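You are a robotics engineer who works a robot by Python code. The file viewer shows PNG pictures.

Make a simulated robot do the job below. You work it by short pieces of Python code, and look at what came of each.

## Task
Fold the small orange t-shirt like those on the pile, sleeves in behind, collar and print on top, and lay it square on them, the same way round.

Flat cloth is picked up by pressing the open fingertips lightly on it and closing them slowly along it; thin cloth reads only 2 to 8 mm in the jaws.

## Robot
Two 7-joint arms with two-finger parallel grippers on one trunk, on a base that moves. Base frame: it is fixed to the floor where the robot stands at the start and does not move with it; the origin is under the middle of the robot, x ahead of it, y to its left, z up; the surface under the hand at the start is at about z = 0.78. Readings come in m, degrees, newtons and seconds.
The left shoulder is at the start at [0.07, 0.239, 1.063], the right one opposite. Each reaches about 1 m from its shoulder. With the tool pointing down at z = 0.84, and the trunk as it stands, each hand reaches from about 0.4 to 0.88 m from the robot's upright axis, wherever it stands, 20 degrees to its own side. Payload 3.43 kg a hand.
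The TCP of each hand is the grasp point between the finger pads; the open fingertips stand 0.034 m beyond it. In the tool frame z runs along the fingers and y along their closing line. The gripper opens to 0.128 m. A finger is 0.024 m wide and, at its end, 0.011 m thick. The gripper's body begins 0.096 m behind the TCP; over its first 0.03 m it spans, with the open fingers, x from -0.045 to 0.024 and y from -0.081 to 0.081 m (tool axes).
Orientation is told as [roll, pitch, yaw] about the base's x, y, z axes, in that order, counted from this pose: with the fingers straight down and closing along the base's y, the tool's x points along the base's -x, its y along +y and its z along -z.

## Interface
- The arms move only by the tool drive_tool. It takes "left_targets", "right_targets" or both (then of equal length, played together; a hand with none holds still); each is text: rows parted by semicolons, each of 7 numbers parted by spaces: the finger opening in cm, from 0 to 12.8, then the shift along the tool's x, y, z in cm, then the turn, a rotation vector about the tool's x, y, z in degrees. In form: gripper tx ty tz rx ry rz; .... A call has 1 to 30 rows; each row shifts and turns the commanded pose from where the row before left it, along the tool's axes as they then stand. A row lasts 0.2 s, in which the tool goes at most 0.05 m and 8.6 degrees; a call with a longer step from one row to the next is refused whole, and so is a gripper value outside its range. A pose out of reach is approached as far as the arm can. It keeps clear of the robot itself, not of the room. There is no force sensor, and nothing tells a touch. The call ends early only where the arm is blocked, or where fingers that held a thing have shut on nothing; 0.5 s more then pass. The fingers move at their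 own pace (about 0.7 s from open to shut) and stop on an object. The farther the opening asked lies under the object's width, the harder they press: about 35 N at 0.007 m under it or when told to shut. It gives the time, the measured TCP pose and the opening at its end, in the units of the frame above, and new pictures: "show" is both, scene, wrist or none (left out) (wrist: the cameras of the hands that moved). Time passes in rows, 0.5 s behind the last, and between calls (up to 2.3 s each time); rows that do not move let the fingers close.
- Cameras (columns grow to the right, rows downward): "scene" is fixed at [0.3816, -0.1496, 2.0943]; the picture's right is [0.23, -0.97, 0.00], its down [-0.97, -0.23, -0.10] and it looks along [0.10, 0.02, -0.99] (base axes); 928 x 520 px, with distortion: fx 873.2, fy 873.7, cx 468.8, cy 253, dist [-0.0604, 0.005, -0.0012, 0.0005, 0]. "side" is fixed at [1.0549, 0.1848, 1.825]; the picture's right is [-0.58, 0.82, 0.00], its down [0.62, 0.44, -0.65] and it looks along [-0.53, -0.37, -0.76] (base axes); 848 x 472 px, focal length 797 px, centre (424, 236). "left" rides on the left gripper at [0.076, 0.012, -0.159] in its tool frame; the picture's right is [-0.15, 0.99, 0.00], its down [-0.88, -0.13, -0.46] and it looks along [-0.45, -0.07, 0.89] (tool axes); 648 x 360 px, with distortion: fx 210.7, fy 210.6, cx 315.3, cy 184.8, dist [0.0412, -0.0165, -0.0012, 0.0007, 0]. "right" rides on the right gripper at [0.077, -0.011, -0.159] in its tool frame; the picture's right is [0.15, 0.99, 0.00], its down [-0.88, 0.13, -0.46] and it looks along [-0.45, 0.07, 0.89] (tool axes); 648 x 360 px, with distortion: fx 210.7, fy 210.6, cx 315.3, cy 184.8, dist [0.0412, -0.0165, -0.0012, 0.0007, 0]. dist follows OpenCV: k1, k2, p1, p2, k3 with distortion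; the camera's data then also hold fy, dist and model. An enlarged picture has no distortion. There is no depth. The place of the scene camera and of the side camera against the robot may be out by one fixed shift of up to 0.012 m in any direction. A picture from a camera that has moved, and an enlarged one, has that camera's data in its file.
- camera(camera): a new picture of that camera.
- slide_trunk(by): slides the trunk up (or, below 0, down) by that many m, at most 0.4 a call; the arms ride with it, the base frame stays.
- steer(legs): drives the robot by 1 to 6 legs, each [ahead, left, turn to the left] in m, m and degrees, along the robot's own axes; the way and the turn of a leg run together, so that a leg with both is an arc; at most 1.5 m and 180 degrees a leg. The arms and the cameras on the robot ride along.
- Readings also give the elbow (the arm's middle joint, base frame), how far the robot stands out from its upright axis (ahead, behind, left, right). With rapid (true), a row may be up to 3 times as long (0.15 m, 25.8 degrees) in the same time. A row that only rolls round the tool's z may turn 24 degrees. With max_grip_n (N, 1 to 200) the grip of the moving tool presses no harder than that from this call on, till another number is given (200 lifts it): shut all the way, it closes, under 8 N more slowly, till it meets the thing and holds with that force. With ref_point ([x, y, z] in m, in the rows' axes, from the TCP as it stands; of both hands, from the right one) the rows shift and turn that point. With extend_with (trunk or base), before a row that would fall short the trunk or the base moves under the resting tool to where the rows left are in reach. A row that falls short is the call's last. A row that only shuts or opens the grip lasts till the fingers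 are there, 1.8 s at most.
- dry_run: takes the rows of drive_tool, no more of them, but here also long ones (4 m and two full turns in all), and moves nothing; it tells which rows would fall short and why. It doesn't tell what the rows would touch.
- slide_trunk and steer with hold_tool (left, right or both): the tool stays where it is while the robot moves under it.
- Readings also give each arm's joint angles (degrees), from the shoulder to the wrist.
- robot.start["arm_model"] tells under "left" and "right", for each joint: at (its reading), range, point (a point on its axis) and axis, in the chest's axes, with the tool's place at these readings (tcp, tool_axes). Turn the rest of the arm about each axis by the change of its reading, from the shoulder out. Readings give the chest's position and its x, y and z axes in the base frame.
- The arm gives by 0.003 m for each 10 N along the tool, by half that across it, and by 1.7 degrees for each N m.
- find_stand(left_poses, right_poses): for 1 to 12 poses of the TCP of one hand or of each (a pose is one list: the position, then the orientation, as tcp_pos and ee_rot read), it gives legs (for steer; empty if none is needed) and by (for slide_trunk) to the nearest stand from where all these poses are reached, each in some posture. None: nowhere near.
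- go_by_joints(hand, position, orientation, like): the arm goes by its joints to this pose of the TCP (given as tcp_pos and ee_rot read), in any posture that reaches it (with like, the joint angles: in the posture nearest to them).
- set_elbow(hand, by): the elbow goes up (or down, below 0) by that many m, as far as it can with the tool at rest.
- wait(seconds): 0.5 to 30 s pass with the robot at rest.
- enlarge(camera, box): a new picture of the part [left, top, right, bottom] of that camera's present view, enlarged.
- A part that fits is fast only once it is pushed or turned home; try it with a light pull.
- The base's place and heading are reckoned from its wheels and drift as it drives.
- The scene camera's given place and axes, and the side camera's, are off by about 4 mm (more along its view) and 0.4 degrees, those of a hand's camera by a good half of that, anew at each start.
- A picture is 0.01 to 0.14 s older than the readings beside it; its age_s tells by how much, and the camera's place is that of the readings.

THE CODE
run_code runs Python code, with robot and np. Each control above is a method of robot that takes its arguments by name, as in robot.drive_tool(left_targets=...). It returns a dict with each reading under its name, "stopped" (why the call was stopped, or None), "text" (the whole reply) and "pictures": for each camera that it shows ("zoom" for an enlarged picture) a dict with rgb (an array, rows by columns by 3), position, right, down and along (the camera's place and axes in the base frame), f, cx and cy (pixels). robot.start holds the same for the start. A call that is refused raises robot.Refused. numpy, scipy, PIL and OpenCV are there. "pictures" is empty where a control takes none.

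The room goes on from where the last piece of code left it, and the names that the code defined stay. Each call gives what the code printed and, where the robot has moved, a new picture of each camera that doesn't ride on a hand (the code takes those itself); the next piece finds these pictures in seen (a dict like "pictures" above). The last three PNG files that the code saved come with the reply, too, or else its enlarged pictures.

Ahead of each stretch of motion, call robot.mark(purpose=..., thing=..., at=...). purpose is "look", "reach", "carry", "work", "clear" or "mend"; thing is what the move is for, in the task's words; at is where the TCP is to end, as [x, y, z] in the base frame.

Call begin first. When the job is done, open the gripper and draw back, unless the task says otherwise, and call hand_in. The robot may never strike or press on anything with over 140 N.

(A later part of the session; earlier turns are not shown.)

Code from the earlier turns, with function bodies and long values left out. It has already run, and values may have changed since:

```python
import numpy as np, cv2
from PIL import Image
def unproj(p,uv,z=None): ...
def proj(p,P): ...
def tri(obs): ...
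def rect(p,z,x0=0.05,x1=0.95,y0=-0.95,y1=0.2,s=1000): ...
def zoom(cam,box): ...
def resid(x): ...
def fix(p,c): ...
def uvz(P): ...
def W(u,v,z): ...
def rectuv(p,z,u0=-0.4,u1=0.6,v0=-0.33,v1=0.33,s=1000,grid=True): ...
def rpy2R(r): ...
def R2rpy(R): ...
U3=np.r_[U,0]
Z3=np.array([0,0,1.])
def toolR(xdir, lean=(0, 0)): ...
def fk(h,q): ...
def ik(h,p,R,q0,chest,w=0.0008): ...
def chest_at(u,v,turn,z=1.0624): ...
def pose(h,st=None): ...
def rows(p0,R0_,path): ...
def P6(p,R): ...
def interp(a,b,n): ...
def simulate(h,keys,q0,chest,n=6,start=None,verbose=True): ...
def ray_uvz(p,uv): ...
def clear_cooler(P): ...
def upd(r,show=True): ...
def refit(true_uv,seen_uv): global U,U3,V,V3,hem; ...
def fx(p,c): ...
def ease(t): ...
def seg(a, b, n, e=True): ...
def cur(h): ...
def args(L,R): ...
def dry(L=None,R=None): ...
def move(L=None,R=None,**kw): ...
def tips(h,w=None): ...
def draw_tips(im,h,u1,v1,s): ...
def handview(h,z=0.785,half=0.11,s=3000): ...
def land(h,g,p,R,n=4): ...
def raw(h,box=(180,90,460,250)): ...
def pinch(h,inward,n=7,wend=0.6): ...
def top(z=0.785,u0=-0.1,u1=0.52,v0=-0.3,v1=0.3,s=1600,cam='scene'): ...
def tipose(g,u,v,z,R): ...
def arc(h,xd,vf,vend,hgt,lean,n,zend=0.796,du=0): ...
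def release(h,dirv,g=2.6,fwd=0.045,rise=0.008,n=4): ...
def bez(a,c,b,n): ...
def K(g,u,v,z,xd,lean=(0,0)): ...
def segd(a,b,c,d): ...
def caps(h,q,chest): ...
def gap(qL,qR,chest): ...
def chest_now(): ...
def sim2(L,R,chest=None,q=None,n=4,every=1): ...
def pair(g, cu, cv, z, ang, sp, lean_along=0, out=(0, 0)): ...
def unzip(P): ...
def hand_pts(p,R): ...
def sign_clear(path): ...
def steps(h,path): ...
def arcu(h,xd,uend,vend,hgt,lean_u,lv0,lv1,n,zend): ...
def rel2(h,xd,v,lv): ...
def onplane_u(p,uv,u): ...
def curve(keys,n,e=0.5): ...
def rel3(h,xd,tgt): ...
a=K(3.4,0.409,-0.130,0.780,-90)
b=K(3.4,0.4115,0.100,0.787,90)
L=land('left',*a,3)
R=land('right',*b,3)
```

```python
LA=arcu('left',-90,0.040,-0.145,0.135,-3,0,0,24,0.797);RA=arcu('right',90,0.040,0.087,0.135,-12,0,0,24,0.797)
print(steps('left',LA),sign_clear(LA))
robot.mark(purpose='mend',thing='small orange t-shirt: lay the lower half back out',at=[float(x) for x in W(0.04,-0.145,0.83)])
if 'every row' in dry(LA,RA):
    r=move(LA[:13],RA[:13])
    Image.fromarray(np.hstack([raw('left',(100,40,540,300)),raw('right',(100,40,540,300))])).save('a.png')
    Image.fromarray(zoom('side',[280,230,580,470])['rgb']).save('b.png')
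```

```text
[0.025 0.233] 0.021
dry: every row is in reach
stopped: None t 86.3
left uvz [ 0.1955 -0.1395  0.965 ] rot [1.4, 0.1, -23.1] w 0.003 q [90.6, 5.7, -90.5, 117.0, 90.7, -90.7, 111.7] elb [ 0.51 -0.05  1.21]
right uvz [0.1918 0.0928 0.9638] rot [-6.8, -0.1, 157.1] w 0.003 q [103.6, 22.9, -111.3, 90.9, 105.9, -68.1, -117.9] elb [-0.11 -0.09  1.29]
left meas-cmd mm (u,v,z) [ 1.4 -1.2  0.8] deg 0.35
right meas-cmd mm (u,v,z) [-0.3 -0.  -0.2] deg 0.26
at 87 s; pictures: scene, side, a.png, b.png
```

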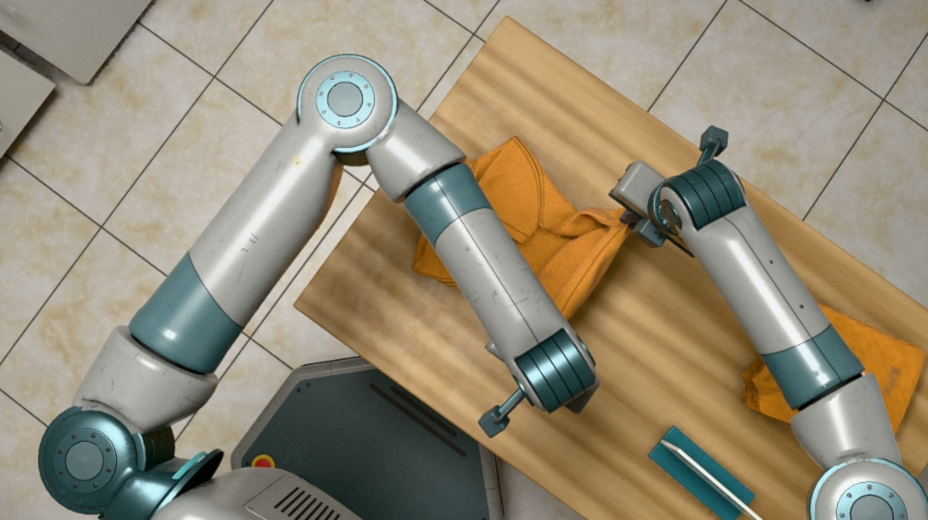

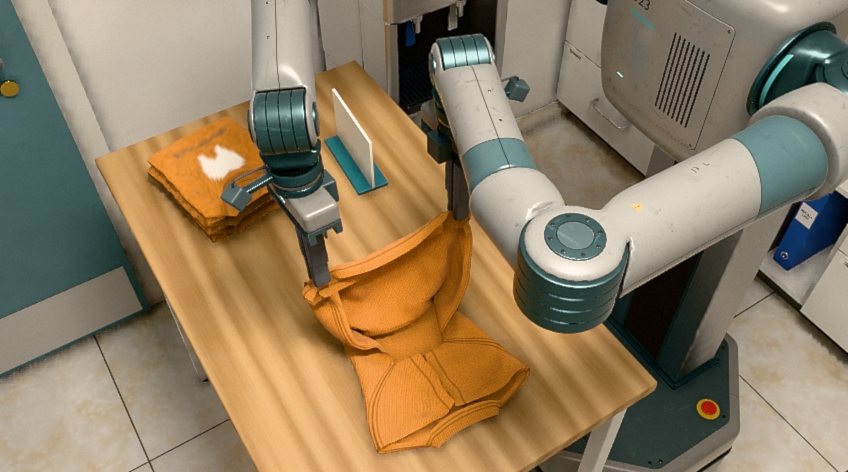

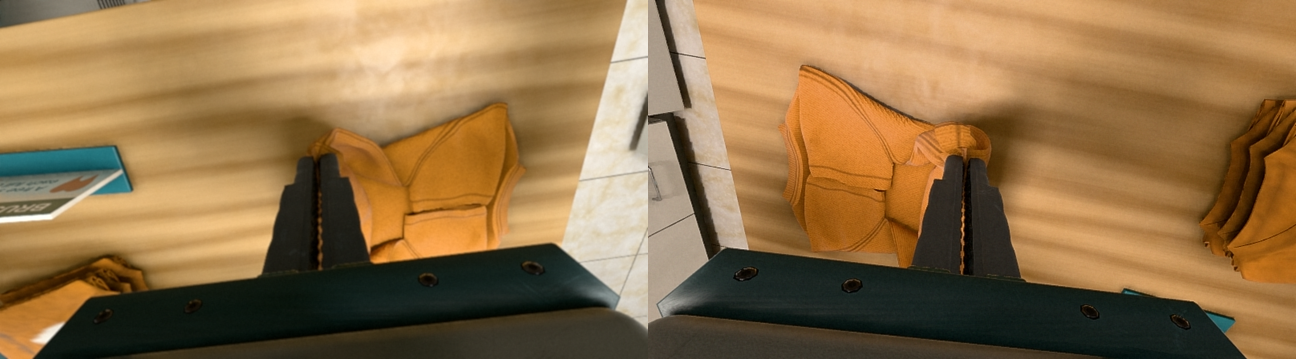

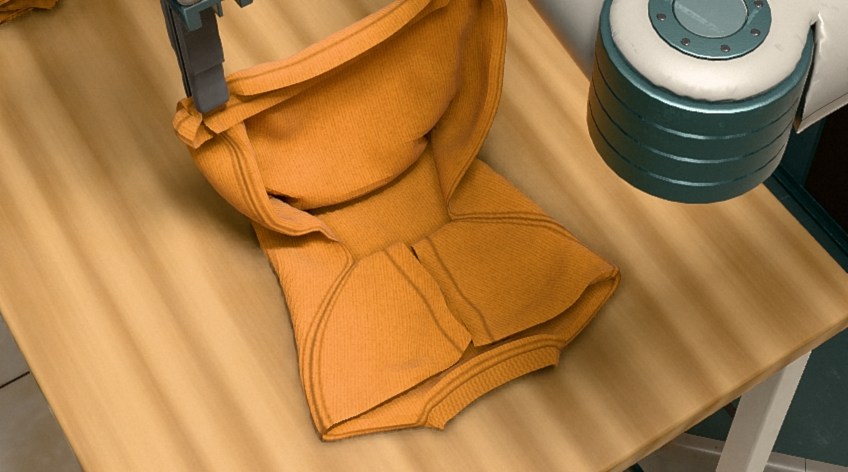

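```python
r=move(LA[13:],RA[13:])
Image.fromarray(np.hstack([raw('left',(100,40,540,300)),raw('right',(100,40,540,300))])).save('a.png')
Image.fromarray(zoom('side',[240,180,580,470])['rgb']).save('b.png')
Image.fromarray(top(0.788,-0.08,0.5,-0.2,0.2,1900)).save('c.png')
```

```text
stopped: None t 89.9
left uvz [ 0.0383 -0.1465  0.8323] rot [2.8, 0.0, -23.2] w 0.0034 q [79.6, -15.9, -101.0, 88.8, 80.6, -84.5, 106.8] elb [ 0.36 -0.09  1.12]
right uvz [0.0317 0.0869 0.8295] rot [-11.8, -0.1, 157.0] w 0.003 q [91.5, 40.5, -114.5, 91.4, 99.4, -57.8, -134.3] elb [-0.23 -0.14  1.2 ]
left meas-cmd mm (u,v,z) [ 0.1 -1.5  1.3] deg 0.22
right meas-cmd mm (u,v,z) [-1.2 -0.1 -0.8] deg 0.24
at 90 s; pictures: scene, side, a.png, b.png, c.png
```

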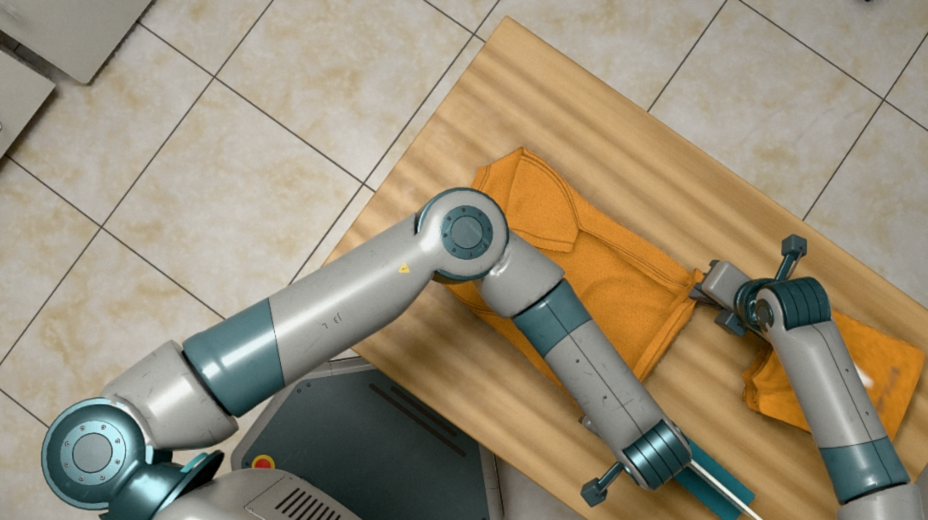

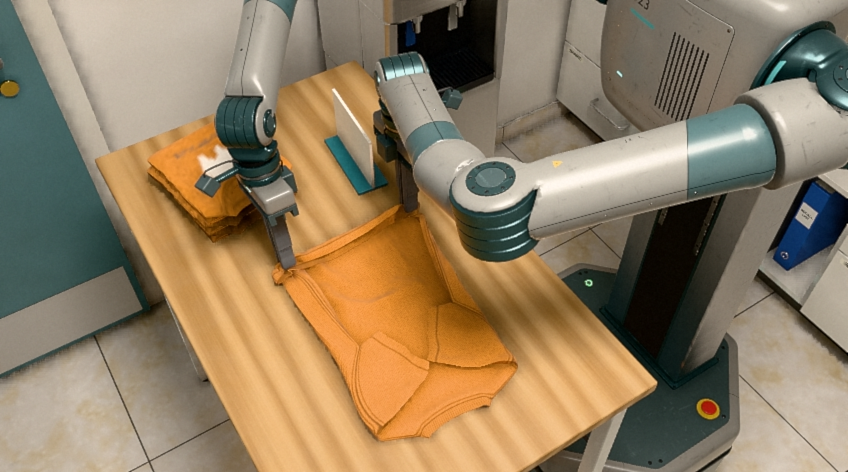

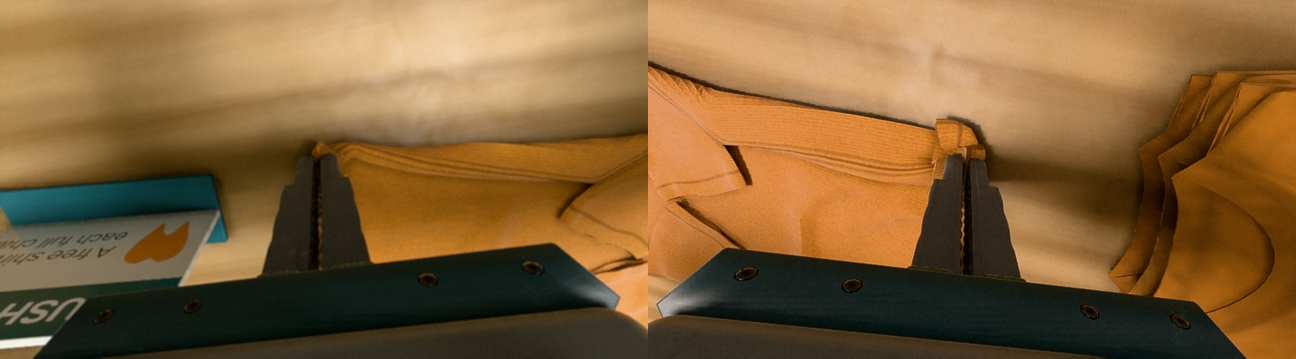

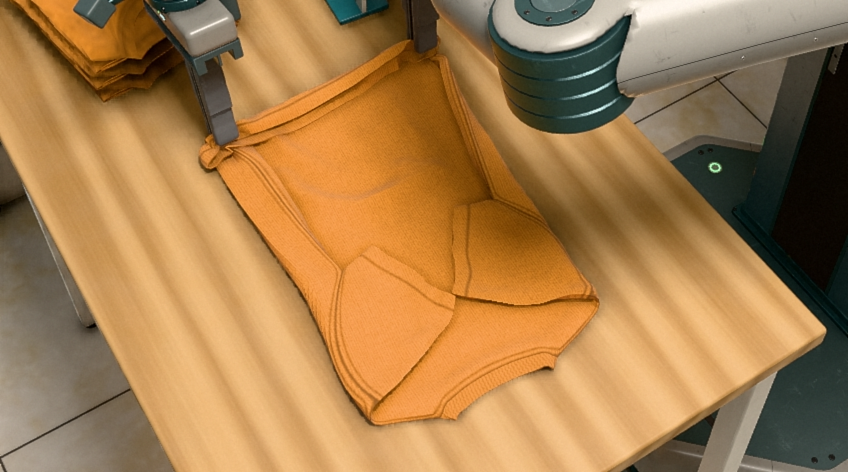

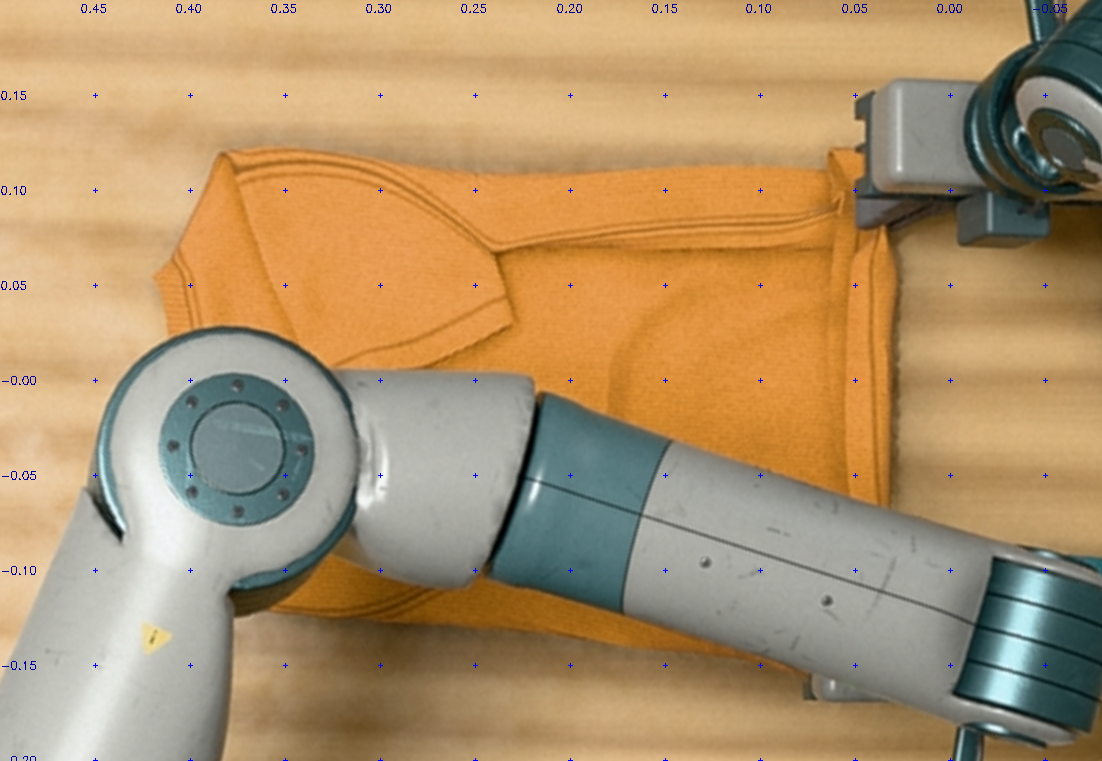

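```python
def rel4(h,xd,l0,l1,sw):
    g,p,R=cur(h);u0,v0,z0=uvz(p+R[:,2]*0.034)
    ks=[(1.4,0.005,0.0),(2.2,0.009,0.0),(2.6,0.014,0.001),(2.6,0.014+sw*0.5,0.003),(2.6,0.014+sw*0.9,0.010),(2.6,0.014+sw,0.035)]
    return [K(g,u0-du,v0,z0+dz,xd,(l0+(l1-l0)*(i+1)/6,0)) for i,(g,du,dz) in enumerate(ks)]
L=rel4('left',-90,-3,2,0.018);R=rel4('right',90,-12,-6,0.030)
L+=bez(L[-1],W(0.05,-0.13,0.97),K(3.2,0.32,0.02,0.87,0),16)
R+=bez(R[-1],W(0.0,0.087,0.93),K(3.2,0.01,0.10,0.87,180),16)
print(steps('left',L),steps('right',R),sign_clear(L))
robot.mark(purpose='mend',thing='small orange t-shirt: redo the side folds',at=[float(x) for x in W(0.32,0.02,0.82)])
if 'every row' in dry(L,R):
    r=move(L,R)
    Image.fromarray(np.hstack([handview('left',0.789),handview('right',0.787)])).save('a.png')
    Image.fromarray(zoom('side',[240,180,580,470])['rgb']).save('b.png')
    Image.fromarray(top(0.788,-0.08,0.5,-0.2,0.2,1900)).save('c.png')
```

```text
[0.034 7.011] [0.025 7.021] 0.012
dry: every row is in reach
stopped: None t 94.9
left uvz [0.3215 0.0181 0.9047] rot [-0.1, -0.2, -113.1] w 0.0323 q [88.2, 23.7, -96.8, 103.5, 86.6, -82.8, -9.4] elb [ 0.65 -0.07  1.19]
right uvz [0.0105 0.0998 0.9031] rot [-0.1, 0.2, 67.0] w 0.0319 q [104.5, 36.0, -123.1, 92.2, 101.4, -65.5, -40.1] elb [-0.2  -0.13  1.28]
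left meas-cmd mm (u,v,z) [ 1.5 -1.9  0.7] deg 0.22
right meas-cmd mm (u,v,z) [ 0.5 -0.2 -0.9] deg 0.24
at 95 s; pictures: scene, side, a.png, b.png, c.png
```

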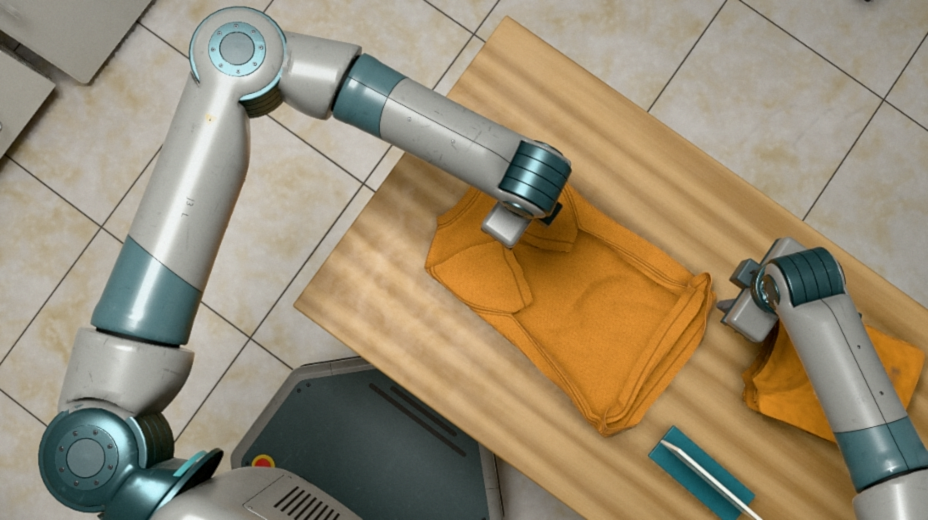

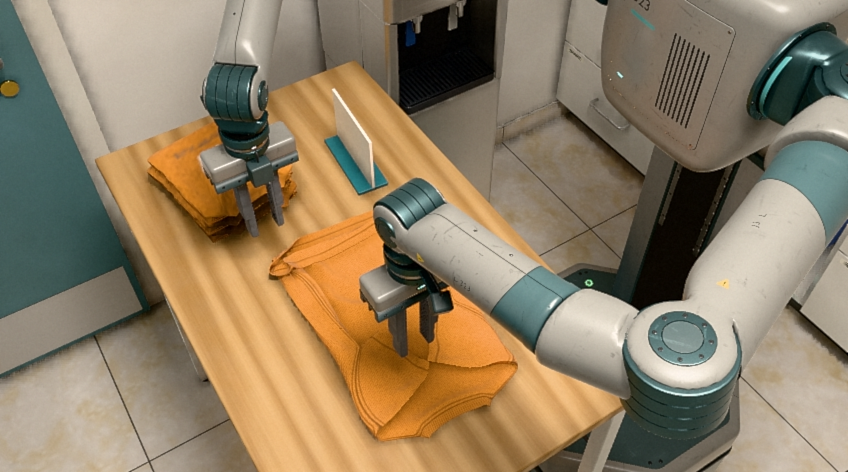

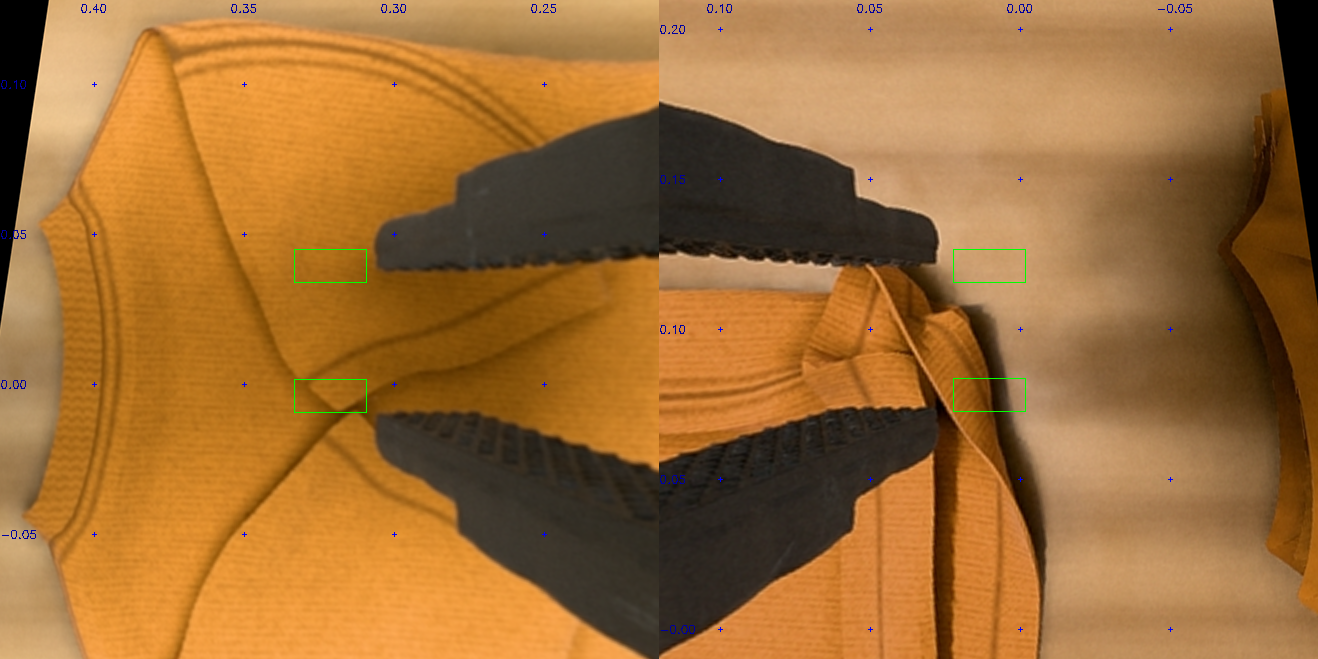

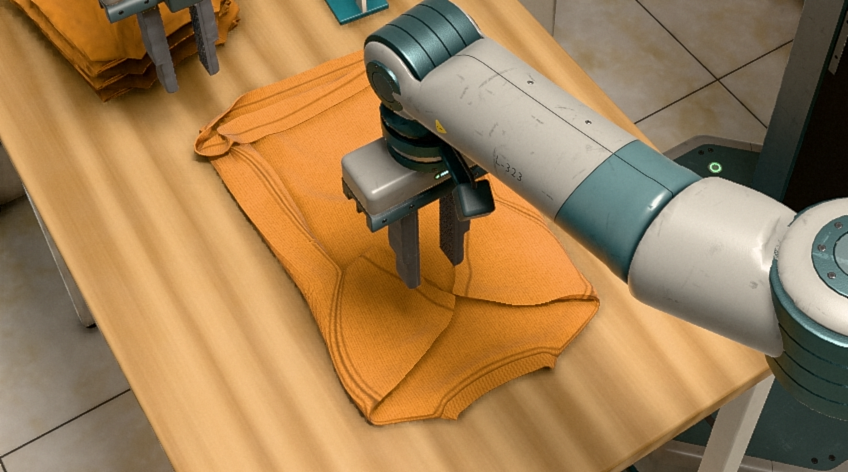

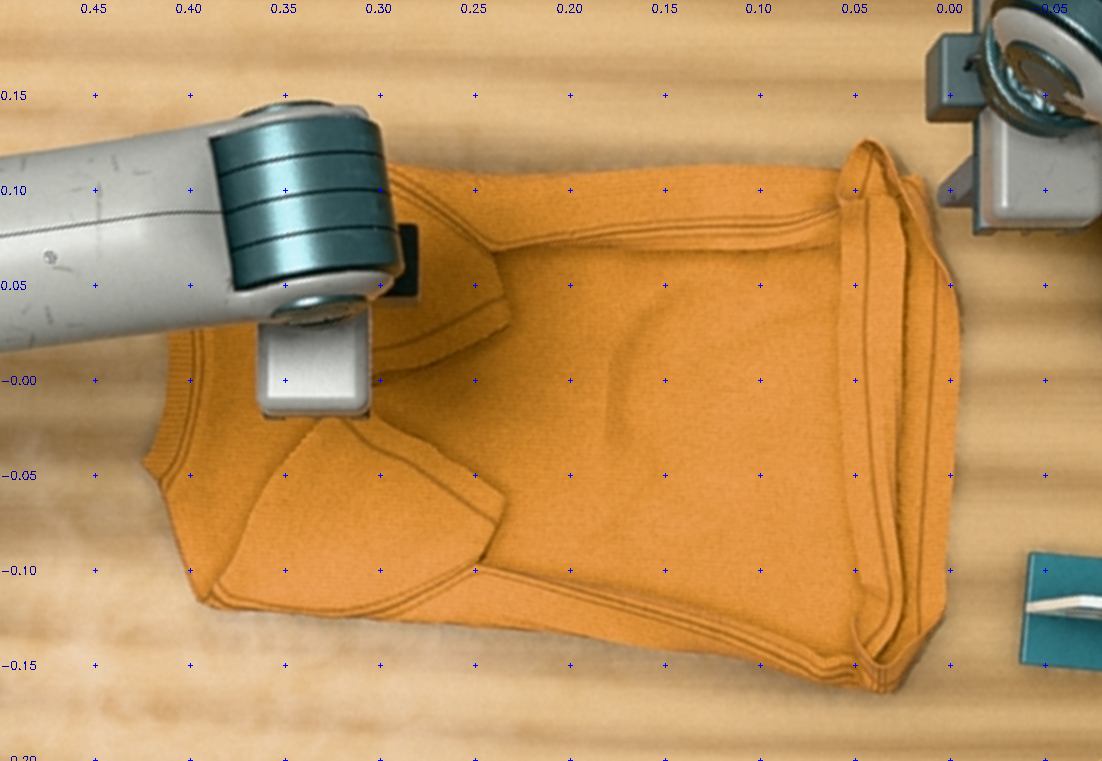

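```python
cr=robot.camera(camera='right')['pictures']['right'];px=proj(cr,[W(0.05,0.09,0.795)])[0]
zA=zoom('right',[px[0]-50,px[1]-45,px[0]+50,px[1]+30]);zB=fx(zoom('side',[255,232,335,300]),'side');zC=fx(zoom('scene',[570,385,660,445]),'scene');zD=fx(zoom('scene',[660,255,740,320]),'scene')
Image.fromarray(np.hstack([cv2.resize(zA['rgb'],(848,472)),zB['rgb']])).save('a.png');Image.fromarray(zC['rgb']).save('b.png');Image.fromarray(zD['rgb']).save('c.png')
```

```text
at 95 s; pictures: a.png, b.png, c.png
```

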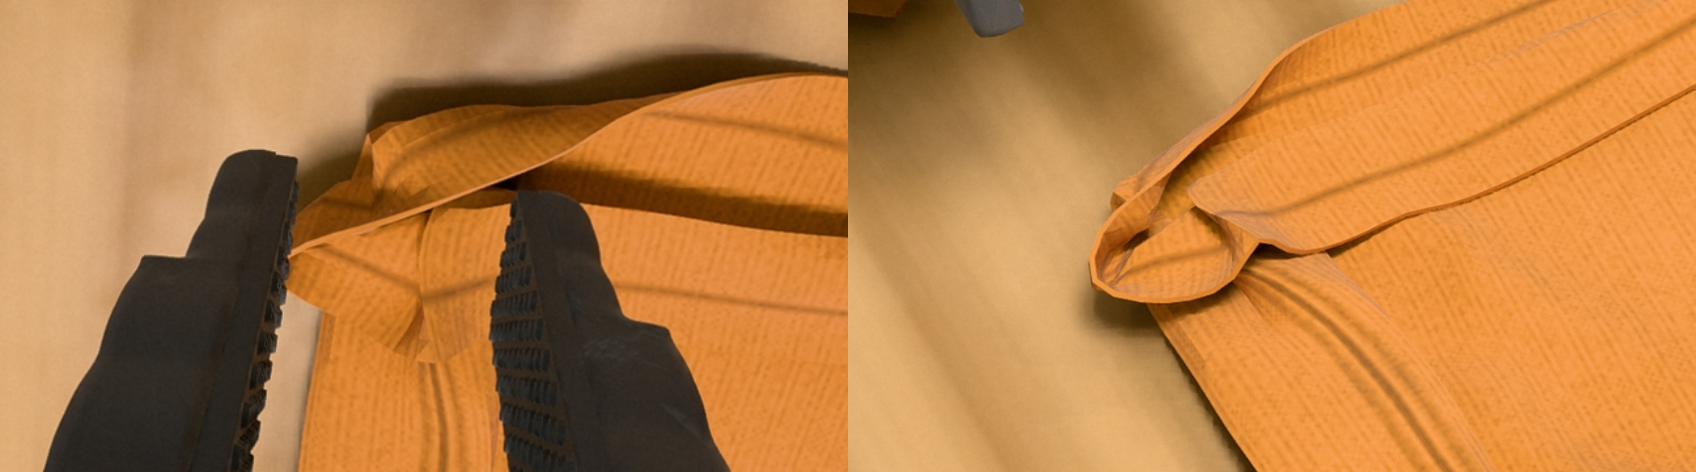

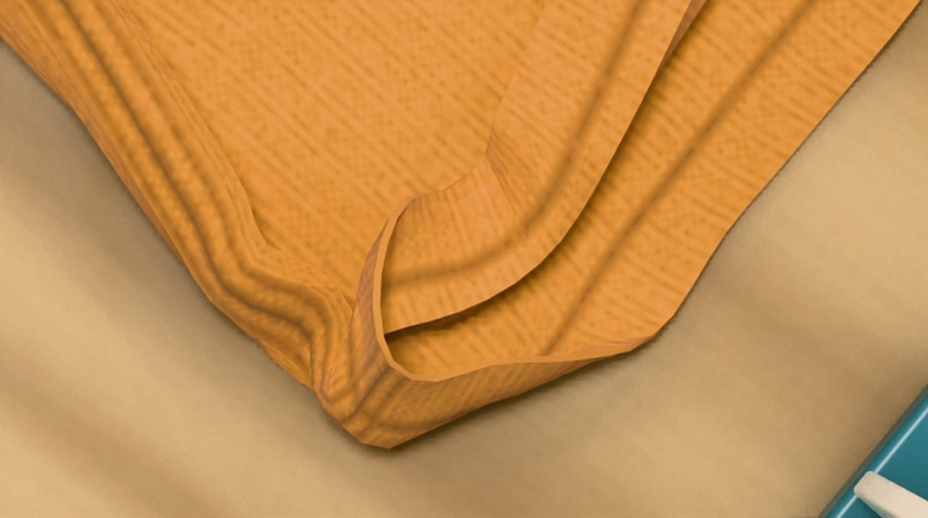

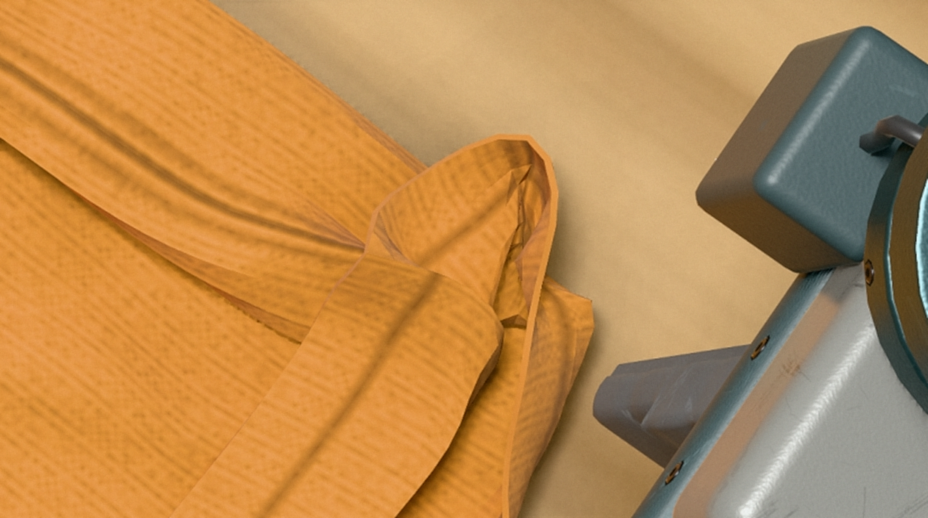

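```python
for n,o in {'far loop tip':[(zD,(527,138)),(zB,(244,268))],'far loop inner':[(zD,(372,255)),(zB,(412,243))],'front rim':[(zD,(540,300)),(zB,(350,140))]}.items():
    X,e=tri(o);print(n,uvz(X).round(4),e)
for uv in[(385,345),(385,447),(430,380),(405,200)]: print([uvz(unproj(zC,uv,z)[0]).round(3) for z in(0.785,0.805)])
L=bez(cur('left'),W(0.15,-0.10,0.93),K(4.0,0.035,-0.152,0.85,-90),14)
R=seg(cur('right'),K(4.0,0.04,0.118,0.85,90),14)
print(steps('left',L),steps('right',R),sign_clear(L))
robot.mark(purpose='mend',thing='small orange t-shirt: pull the hem straight by its corners',at=[float(x) for x in W(0.035,-0.155,0.825)])
if 'every row' in dry(L,R):
    r=move(L,R)
    Image.fromarray(np.hstack([handview('left',0.80,0.07,4500),handview('right',0.80,0.07,4500)])).save('a.png')
    Image.fromarray(zoom('side',[255,180,440,300])['rgb']).save('b.png')
```

```text
far loop tip [0.0475 0.1223 0.8106] [0.0004, 0.0004]
far loop inner [0.0591 0.0867 0.8086] [0.0009, 0.0009]
front rim [0.0344 0.0918 0.8254] [0.0043, 0.0043]
[array([ 0.038, -0.149,  0.785]), array([ 0.042, -0.149,  0.805])]
[array([ 0.029, -0.163,  0.785]), array([ 0.032, -0.163,  0.805])]
[array([ 0.029, -0.149,  0.785]), array([ 0.032, -0.15 ,  0.805])]
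[array([ 0.05 , -0.127,  0.785]), array([ 0.053, -0.127,  0.805])]
[0.031 8.003] [4.000e-03 8.318e+00] 0.037
dry: every row is in reach
stopped: None t 98.8
left uvz [ 0.0358 -0.154   0.8848] rot [0.0, -0.1, -23.3] w 0.0384 q [82.2, -14.6, -95.6, 93.8, 81.9, -86.9, 109.2] elb [ 0.37 -0.08  1.15]
right uvz [0.0395 0.118  0.8831] rot [0.0, -0.2, 156.9] w 0.041 q [97.8, 32.8, -116.2, 87.0, 98.2, -68.7, -129.3] elb [-0.18 -0.11  1.24]
left meas-cmd mm (u,v,z) [ 0.8 -2.   0.8] deg 0.23
right meas-cmd mm (u,v,z) [-0.5 -0.  -0.9] deg 0.20
at 99 s; pictures: scene, side, a.png, b.png
```

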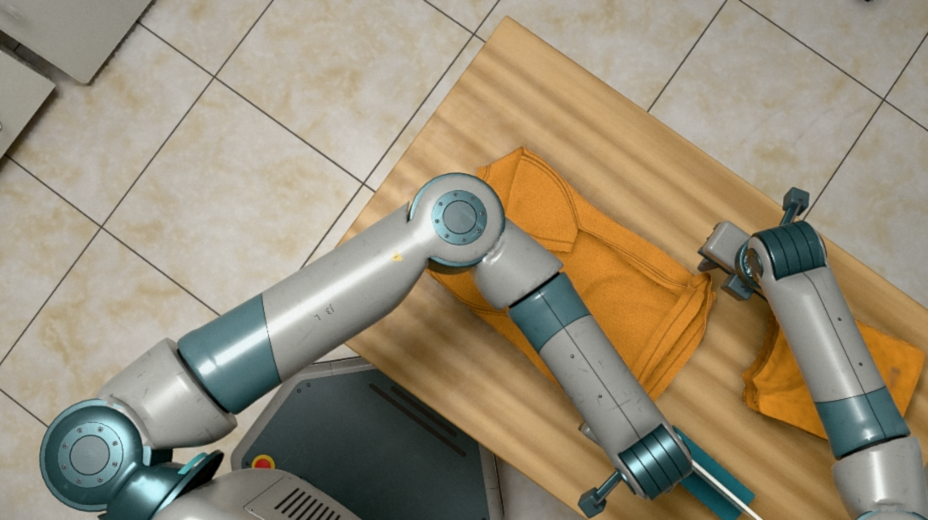

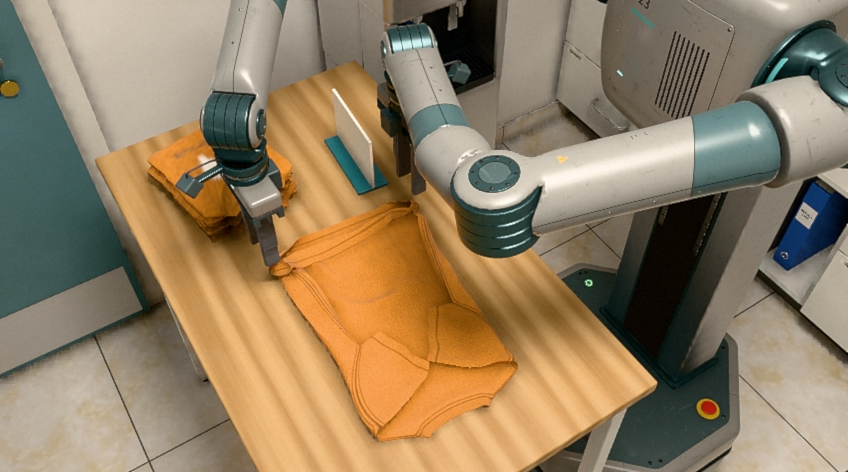

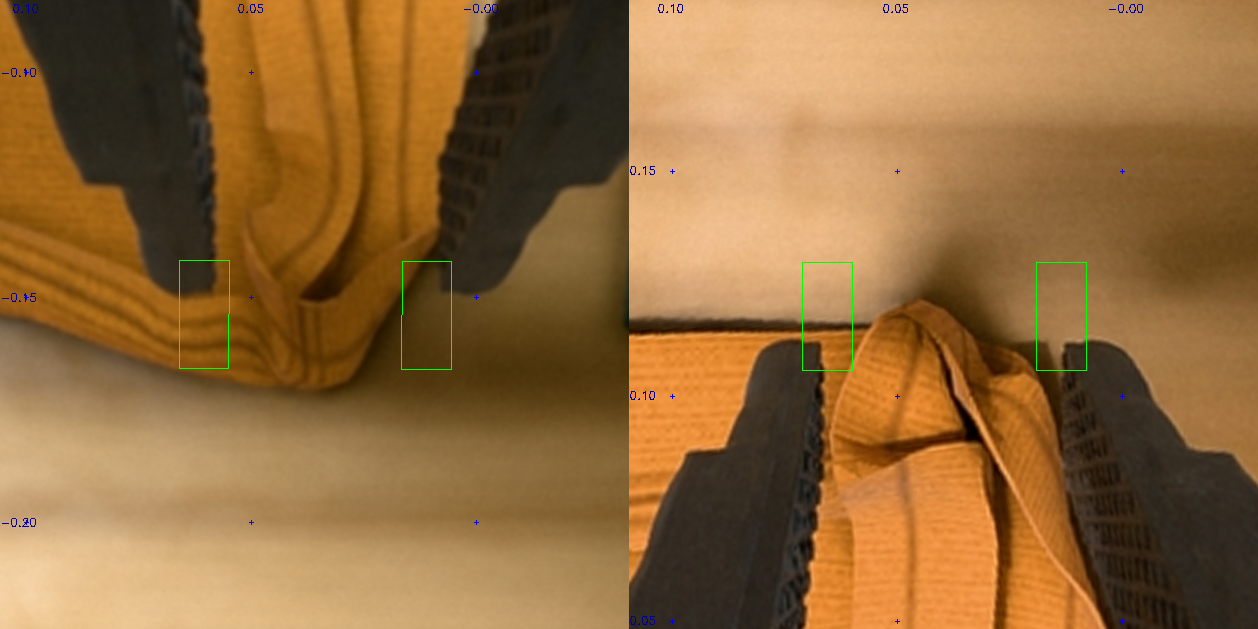

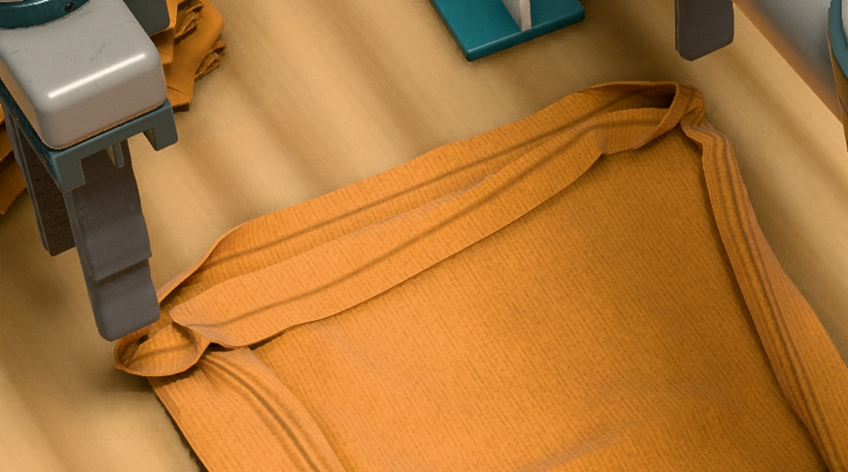

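```python
zE=fx(zoom('side',[255,180,440,300]),'side')
X,e=tri([(zC,(420,378)),(zE,(678,85))]);print('near rim',uvz(X).round(4),e)
a=K(3.8,0.0355,-0.154,0.7895,-90);b=K(4.0,0.0455,0.116,0.794,90)
L=seg(cur('left'),a,5);R=seg(cur('right'),b,5)
L+=[(g,a[1],a[2]) for g in(3.0,2.3,1.6,1.0,0,0,0)];R+=[(g,b[1],b[2]) for g in(3.2,2.4,1.7,1.0,0,0,0)]
print(sign_clear(L))
if 'every row' in dry(L,R):
    r=move(L,R)
    Image.fromarray(np.hstack([raw('left',(240,110,400,210)),raw('right',(240,110,400,210))])).save('a.png')
    Image.fromarray(zoom('side',[255,180,440,300])['rgb']).save('b.png')
```

```text
near rim [ 0.0354 -0.1521  0.8038] [0.0025, 0.0025]
0.018
dry: every row is in reach
stopped: None t 107.6
left uvz [ 0.0364 -0.1562  0.8242] rot [0.0, -0.1, -22.8] w 0.0027 q [77.4, -14.7, -100.1, 91.6, 77.2, -83.7, 108.8] elb [ 0.37 -0.09  1.11]
right uvz [0.0456 0.1161 0.8274] rot [-0.3, 0.1, 156.8] w 0.0027 q [93.7, 31.2, -118.1, 85.4, 95.6, -63.9, -128.3] elb [-0.17 -0.1   1.21]
left meas-cmd mm (u,v,z) [ 0.9 -2.2  0.7] deg 0.31
right meas-cmd mm (u,v,z) [ 0.1  0.1 -0.6] deg 0.33
at 108 s; pictures: scene, side, a.png, b.png
```

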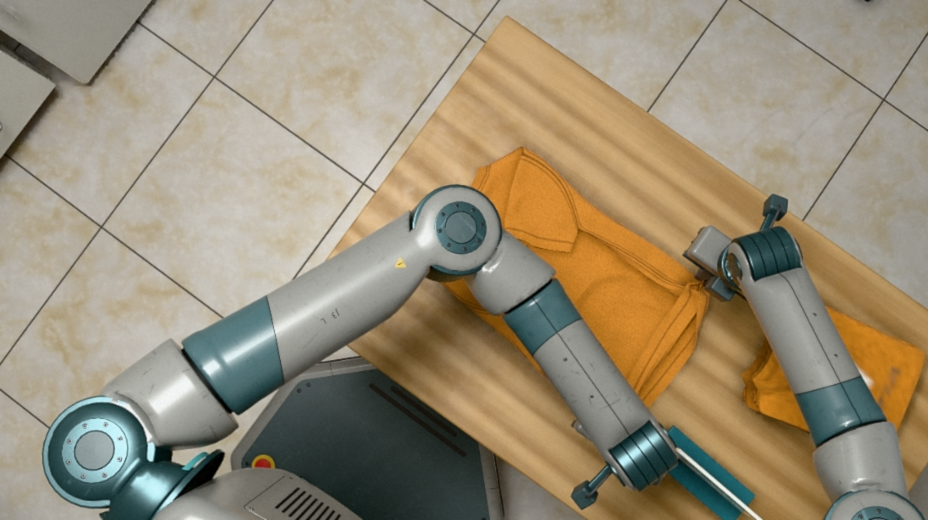

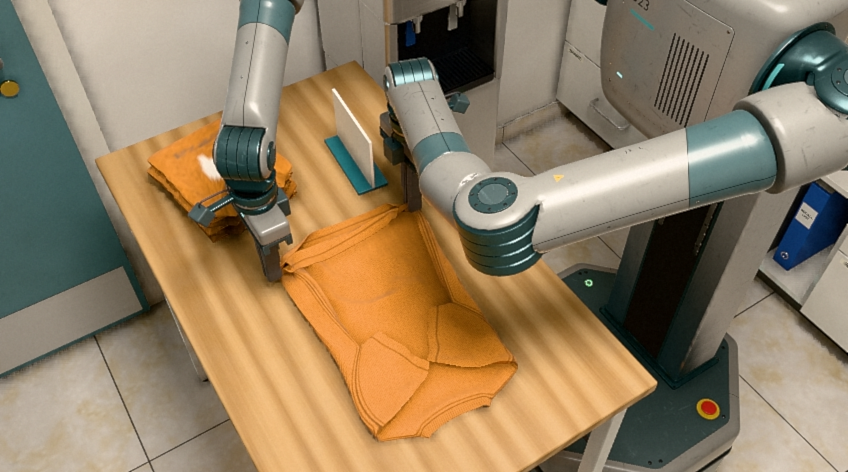

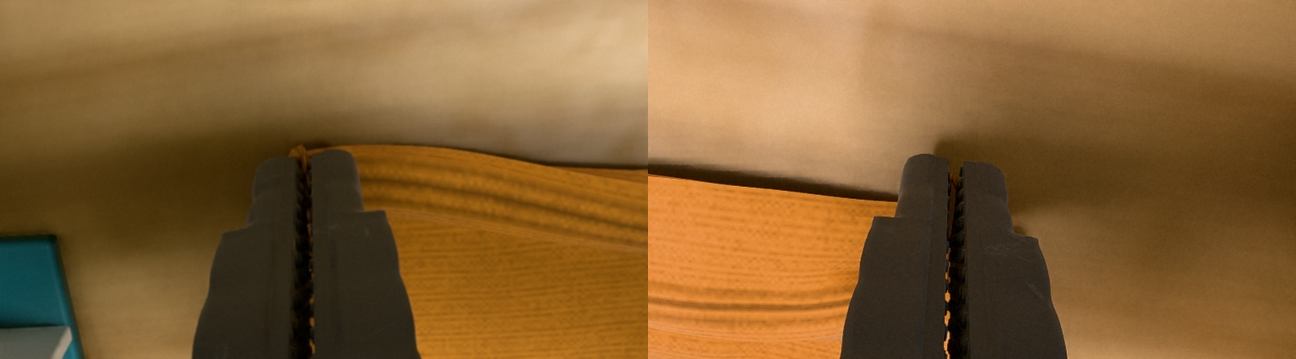

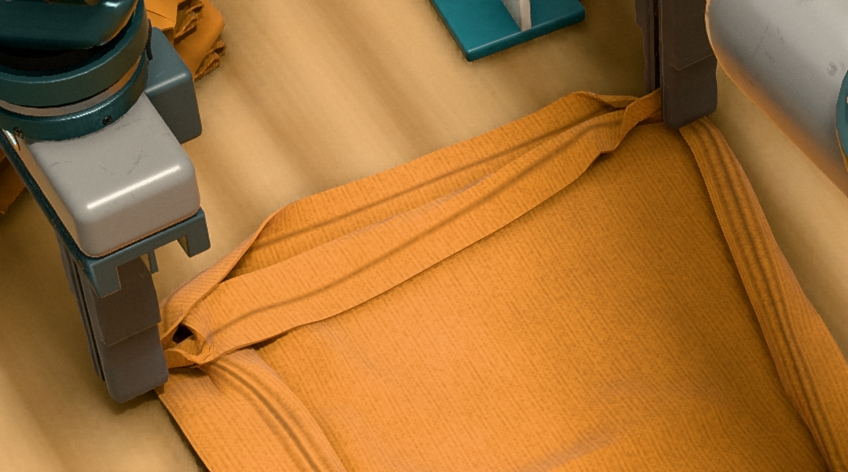

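```python
cL=curve([(0.0355,-0.154,0.7895,0),(0.04,-0.156,0.85,0),(0.05,-0.159,0.915,0),(0.012,-0.159,0.885,2),(-0.008,-0.159,0.835,4),(-0.012,-0.159,0.799,4)],20,0.3)
cR=curve([(0.0455,0.116,0.794,0),(0.046,0.135,0.85,0),(0.05,0.157,0.915,0),(0.012,0.159,0.885,-6),(-0.008,0.159,0.835,-10),(-0.012,0.159,0.799,-12)],20,0.3)
L=[K(0,u,v,z,-90,(l,0)) for u,v,z,l in cL];R=[K(0,u,v,z,90,(l,0)) for u,v,z,l in cR]
print(steps('left',L),sign_clear(L));LA,RA=L,R
if 'every row' in dry(L,R):
    r=move(L[:11],R[:11])
    Image.fromarray(np.hstack([raw('left',(180,90,460,280)),raw('right',(180,90,460,280))])).save('a.png')
    Image.fromarray(zoom('side',[230,150,480,350])['rgb']).save('b.png')
```

```text
[0.019 0.81 ] 0.022
dry: every row is in reach
stopped: None t 110.4
left uvz [ 0.0391 -0.1607  0.9416] rot [-0.5, -0.1, -23.2] w 0.0027 q [86.7, -14.0, -90.8, 97.0, 86.2, -90.0, 111.4] elb [ 0.37 -0.07  1.18]
right uvz [0.0365 0.1581 0.9398] rot [-1.8, 0.1, 156.8] w 0.0027 q [100.3, 31.2, -112.7, 78.5, 103.5, -73.7, -136.7] elb [-0.17 -0.11  1.26]
left meas-cmd mm (u,v,z) [ 1.5 -1.7  1. ] deg 0.18
right meas-cmd mm (u,v,z) [-0.1 -0.2 -1.2] deg 0.16
at 111 s; pictures: scene, side, a.png, b.png
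```

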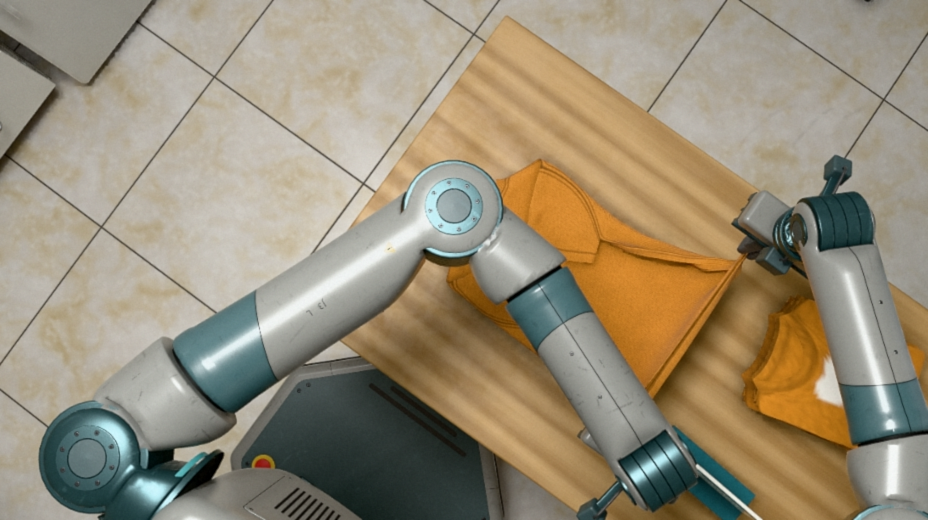

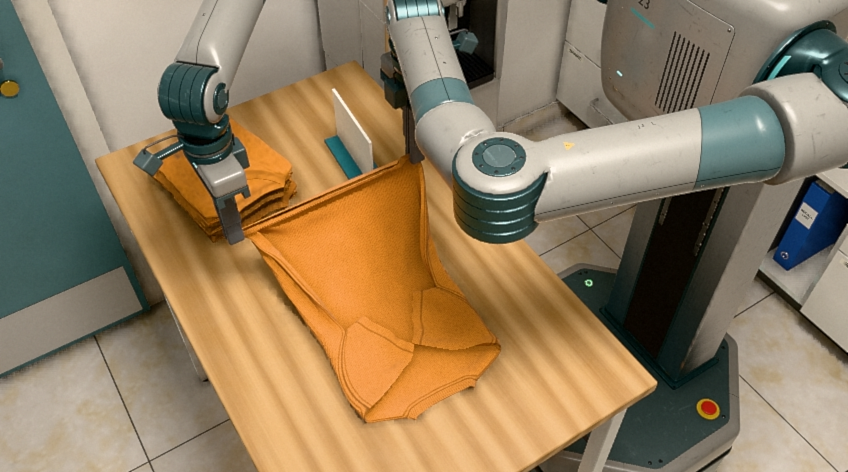

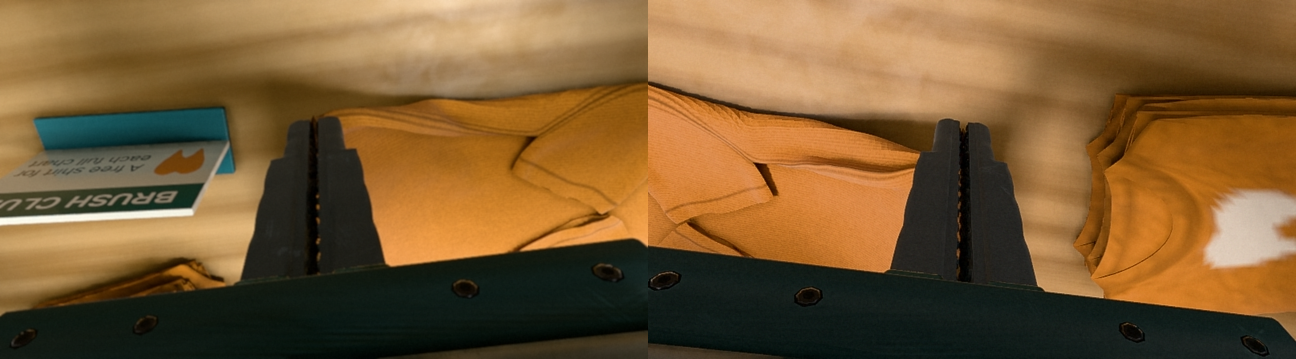

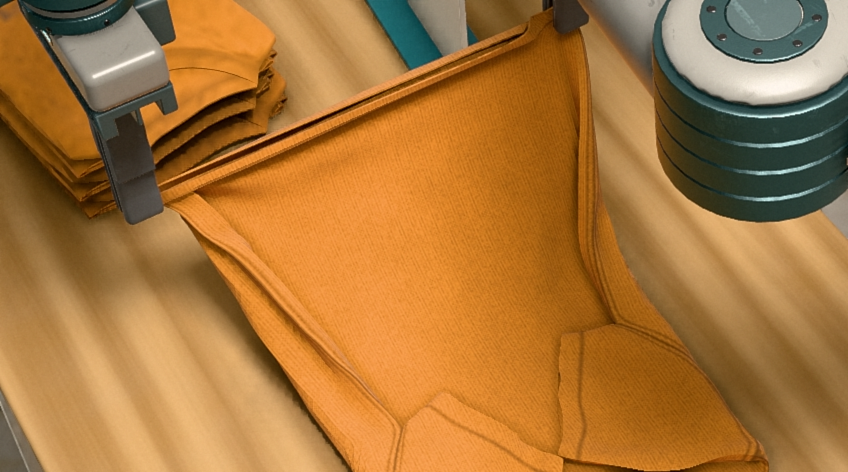

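```python
def tipnow(h):
    g,p,R=cur(h);return uvz(p+R[:,2]*0.034)
cL=curve([(*tipnow('left'),0.5),(0.012,-0.159,0.87,2),(-0.002,-0.159,0.835,3),(-0.004,-0.158,0.806,3)],8,0.6)
cR=curve([(*tipnow('right'),-2),(0.012,0.159,0.87,-6),(-0.002,0.159,0.835,-10),(-0.004,0.158,0.806,-10)],8,0.6)
L=[K(0,u,v,z,-90,(l,0)) for u,v,z,l in cL];R=[K(0,u,v,z,90,(l,0)) for u,v,z,l in cR]
L+=[K(1.5,-0.005,-0.158,0.807,-90,(3,0)),K(2.4,-0.006,-0.158,0.812,-90,(3,0)),K(2.4,-0.006,-0.158,0.83,-90,(3,0))]
R+=[K(1.5,-0.005,0.158,0.807,90,(-10,0)),K(2.4,-0.007,0.158,0.812,90,(-10,0)),K(2.4,-0.008,0.158,0.83,90,(-9,0))]
L+=bez(L[-1],W(0.02,-0.15,0.96),K(1.5,0.355,-0.07,0.845,-90),14)
R+=bez(R[-1],W(0.02,0.15,0.96),K(1.5,0.355,0.075,0.845,90),14)
print(steps('left',L),steps('right',R),sign_clear(L))
robot.mark(purpose='mend',thing='small orange t-shirt: slide it back from the sign',at=[float(x) for x in W(0.44,-0.07,0.82)])
if 'every row' in dry(L,R):
    r=move(L,R)
    Image.fromarray(np.hstack([handview('left',0.787),handview('right',0.787)])).save('a.png')
    Image.fromarray(zoom('side',[220,160,560,450])['rgb']).save('b.png')
    Image.fromarray(top(0.788,-0.1,0.48,-0.2,0.2,1900)).save('c.png')
```

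```text
[0.043 0.576] [0.043 2.255] 0.02
dry: every row is in reach
stopped: None t 117.0
left uvz [ 0.3569 -0.0721  0.8796] rot [-0.2, -0.1, -23.2] w 0.0152 q [83.6, 30.3, -96.7, 121.6, 79.7, -84.3, 92.5] elb [ 0.69 -0.09  1.16]
right uvz [0.3561 0.0746 0.8774] rot [0.2, 0.2, 156.9] w 0.0156 q [95.1, -0.9, -112.7, 75.4, 100.9, -69.5, -107.1] elb [ 0.06 -0.06  1.23]
left meas-cmd mm (u,v,z) [ 1.9 -2.1  0.6] deg 0.25
right meas-cmd mm (u,v,z) [ 1.1 -0.4 -1.6] deg 0.28
at 117 s; pictures: scene, side, a.png, b.png, c.png
```

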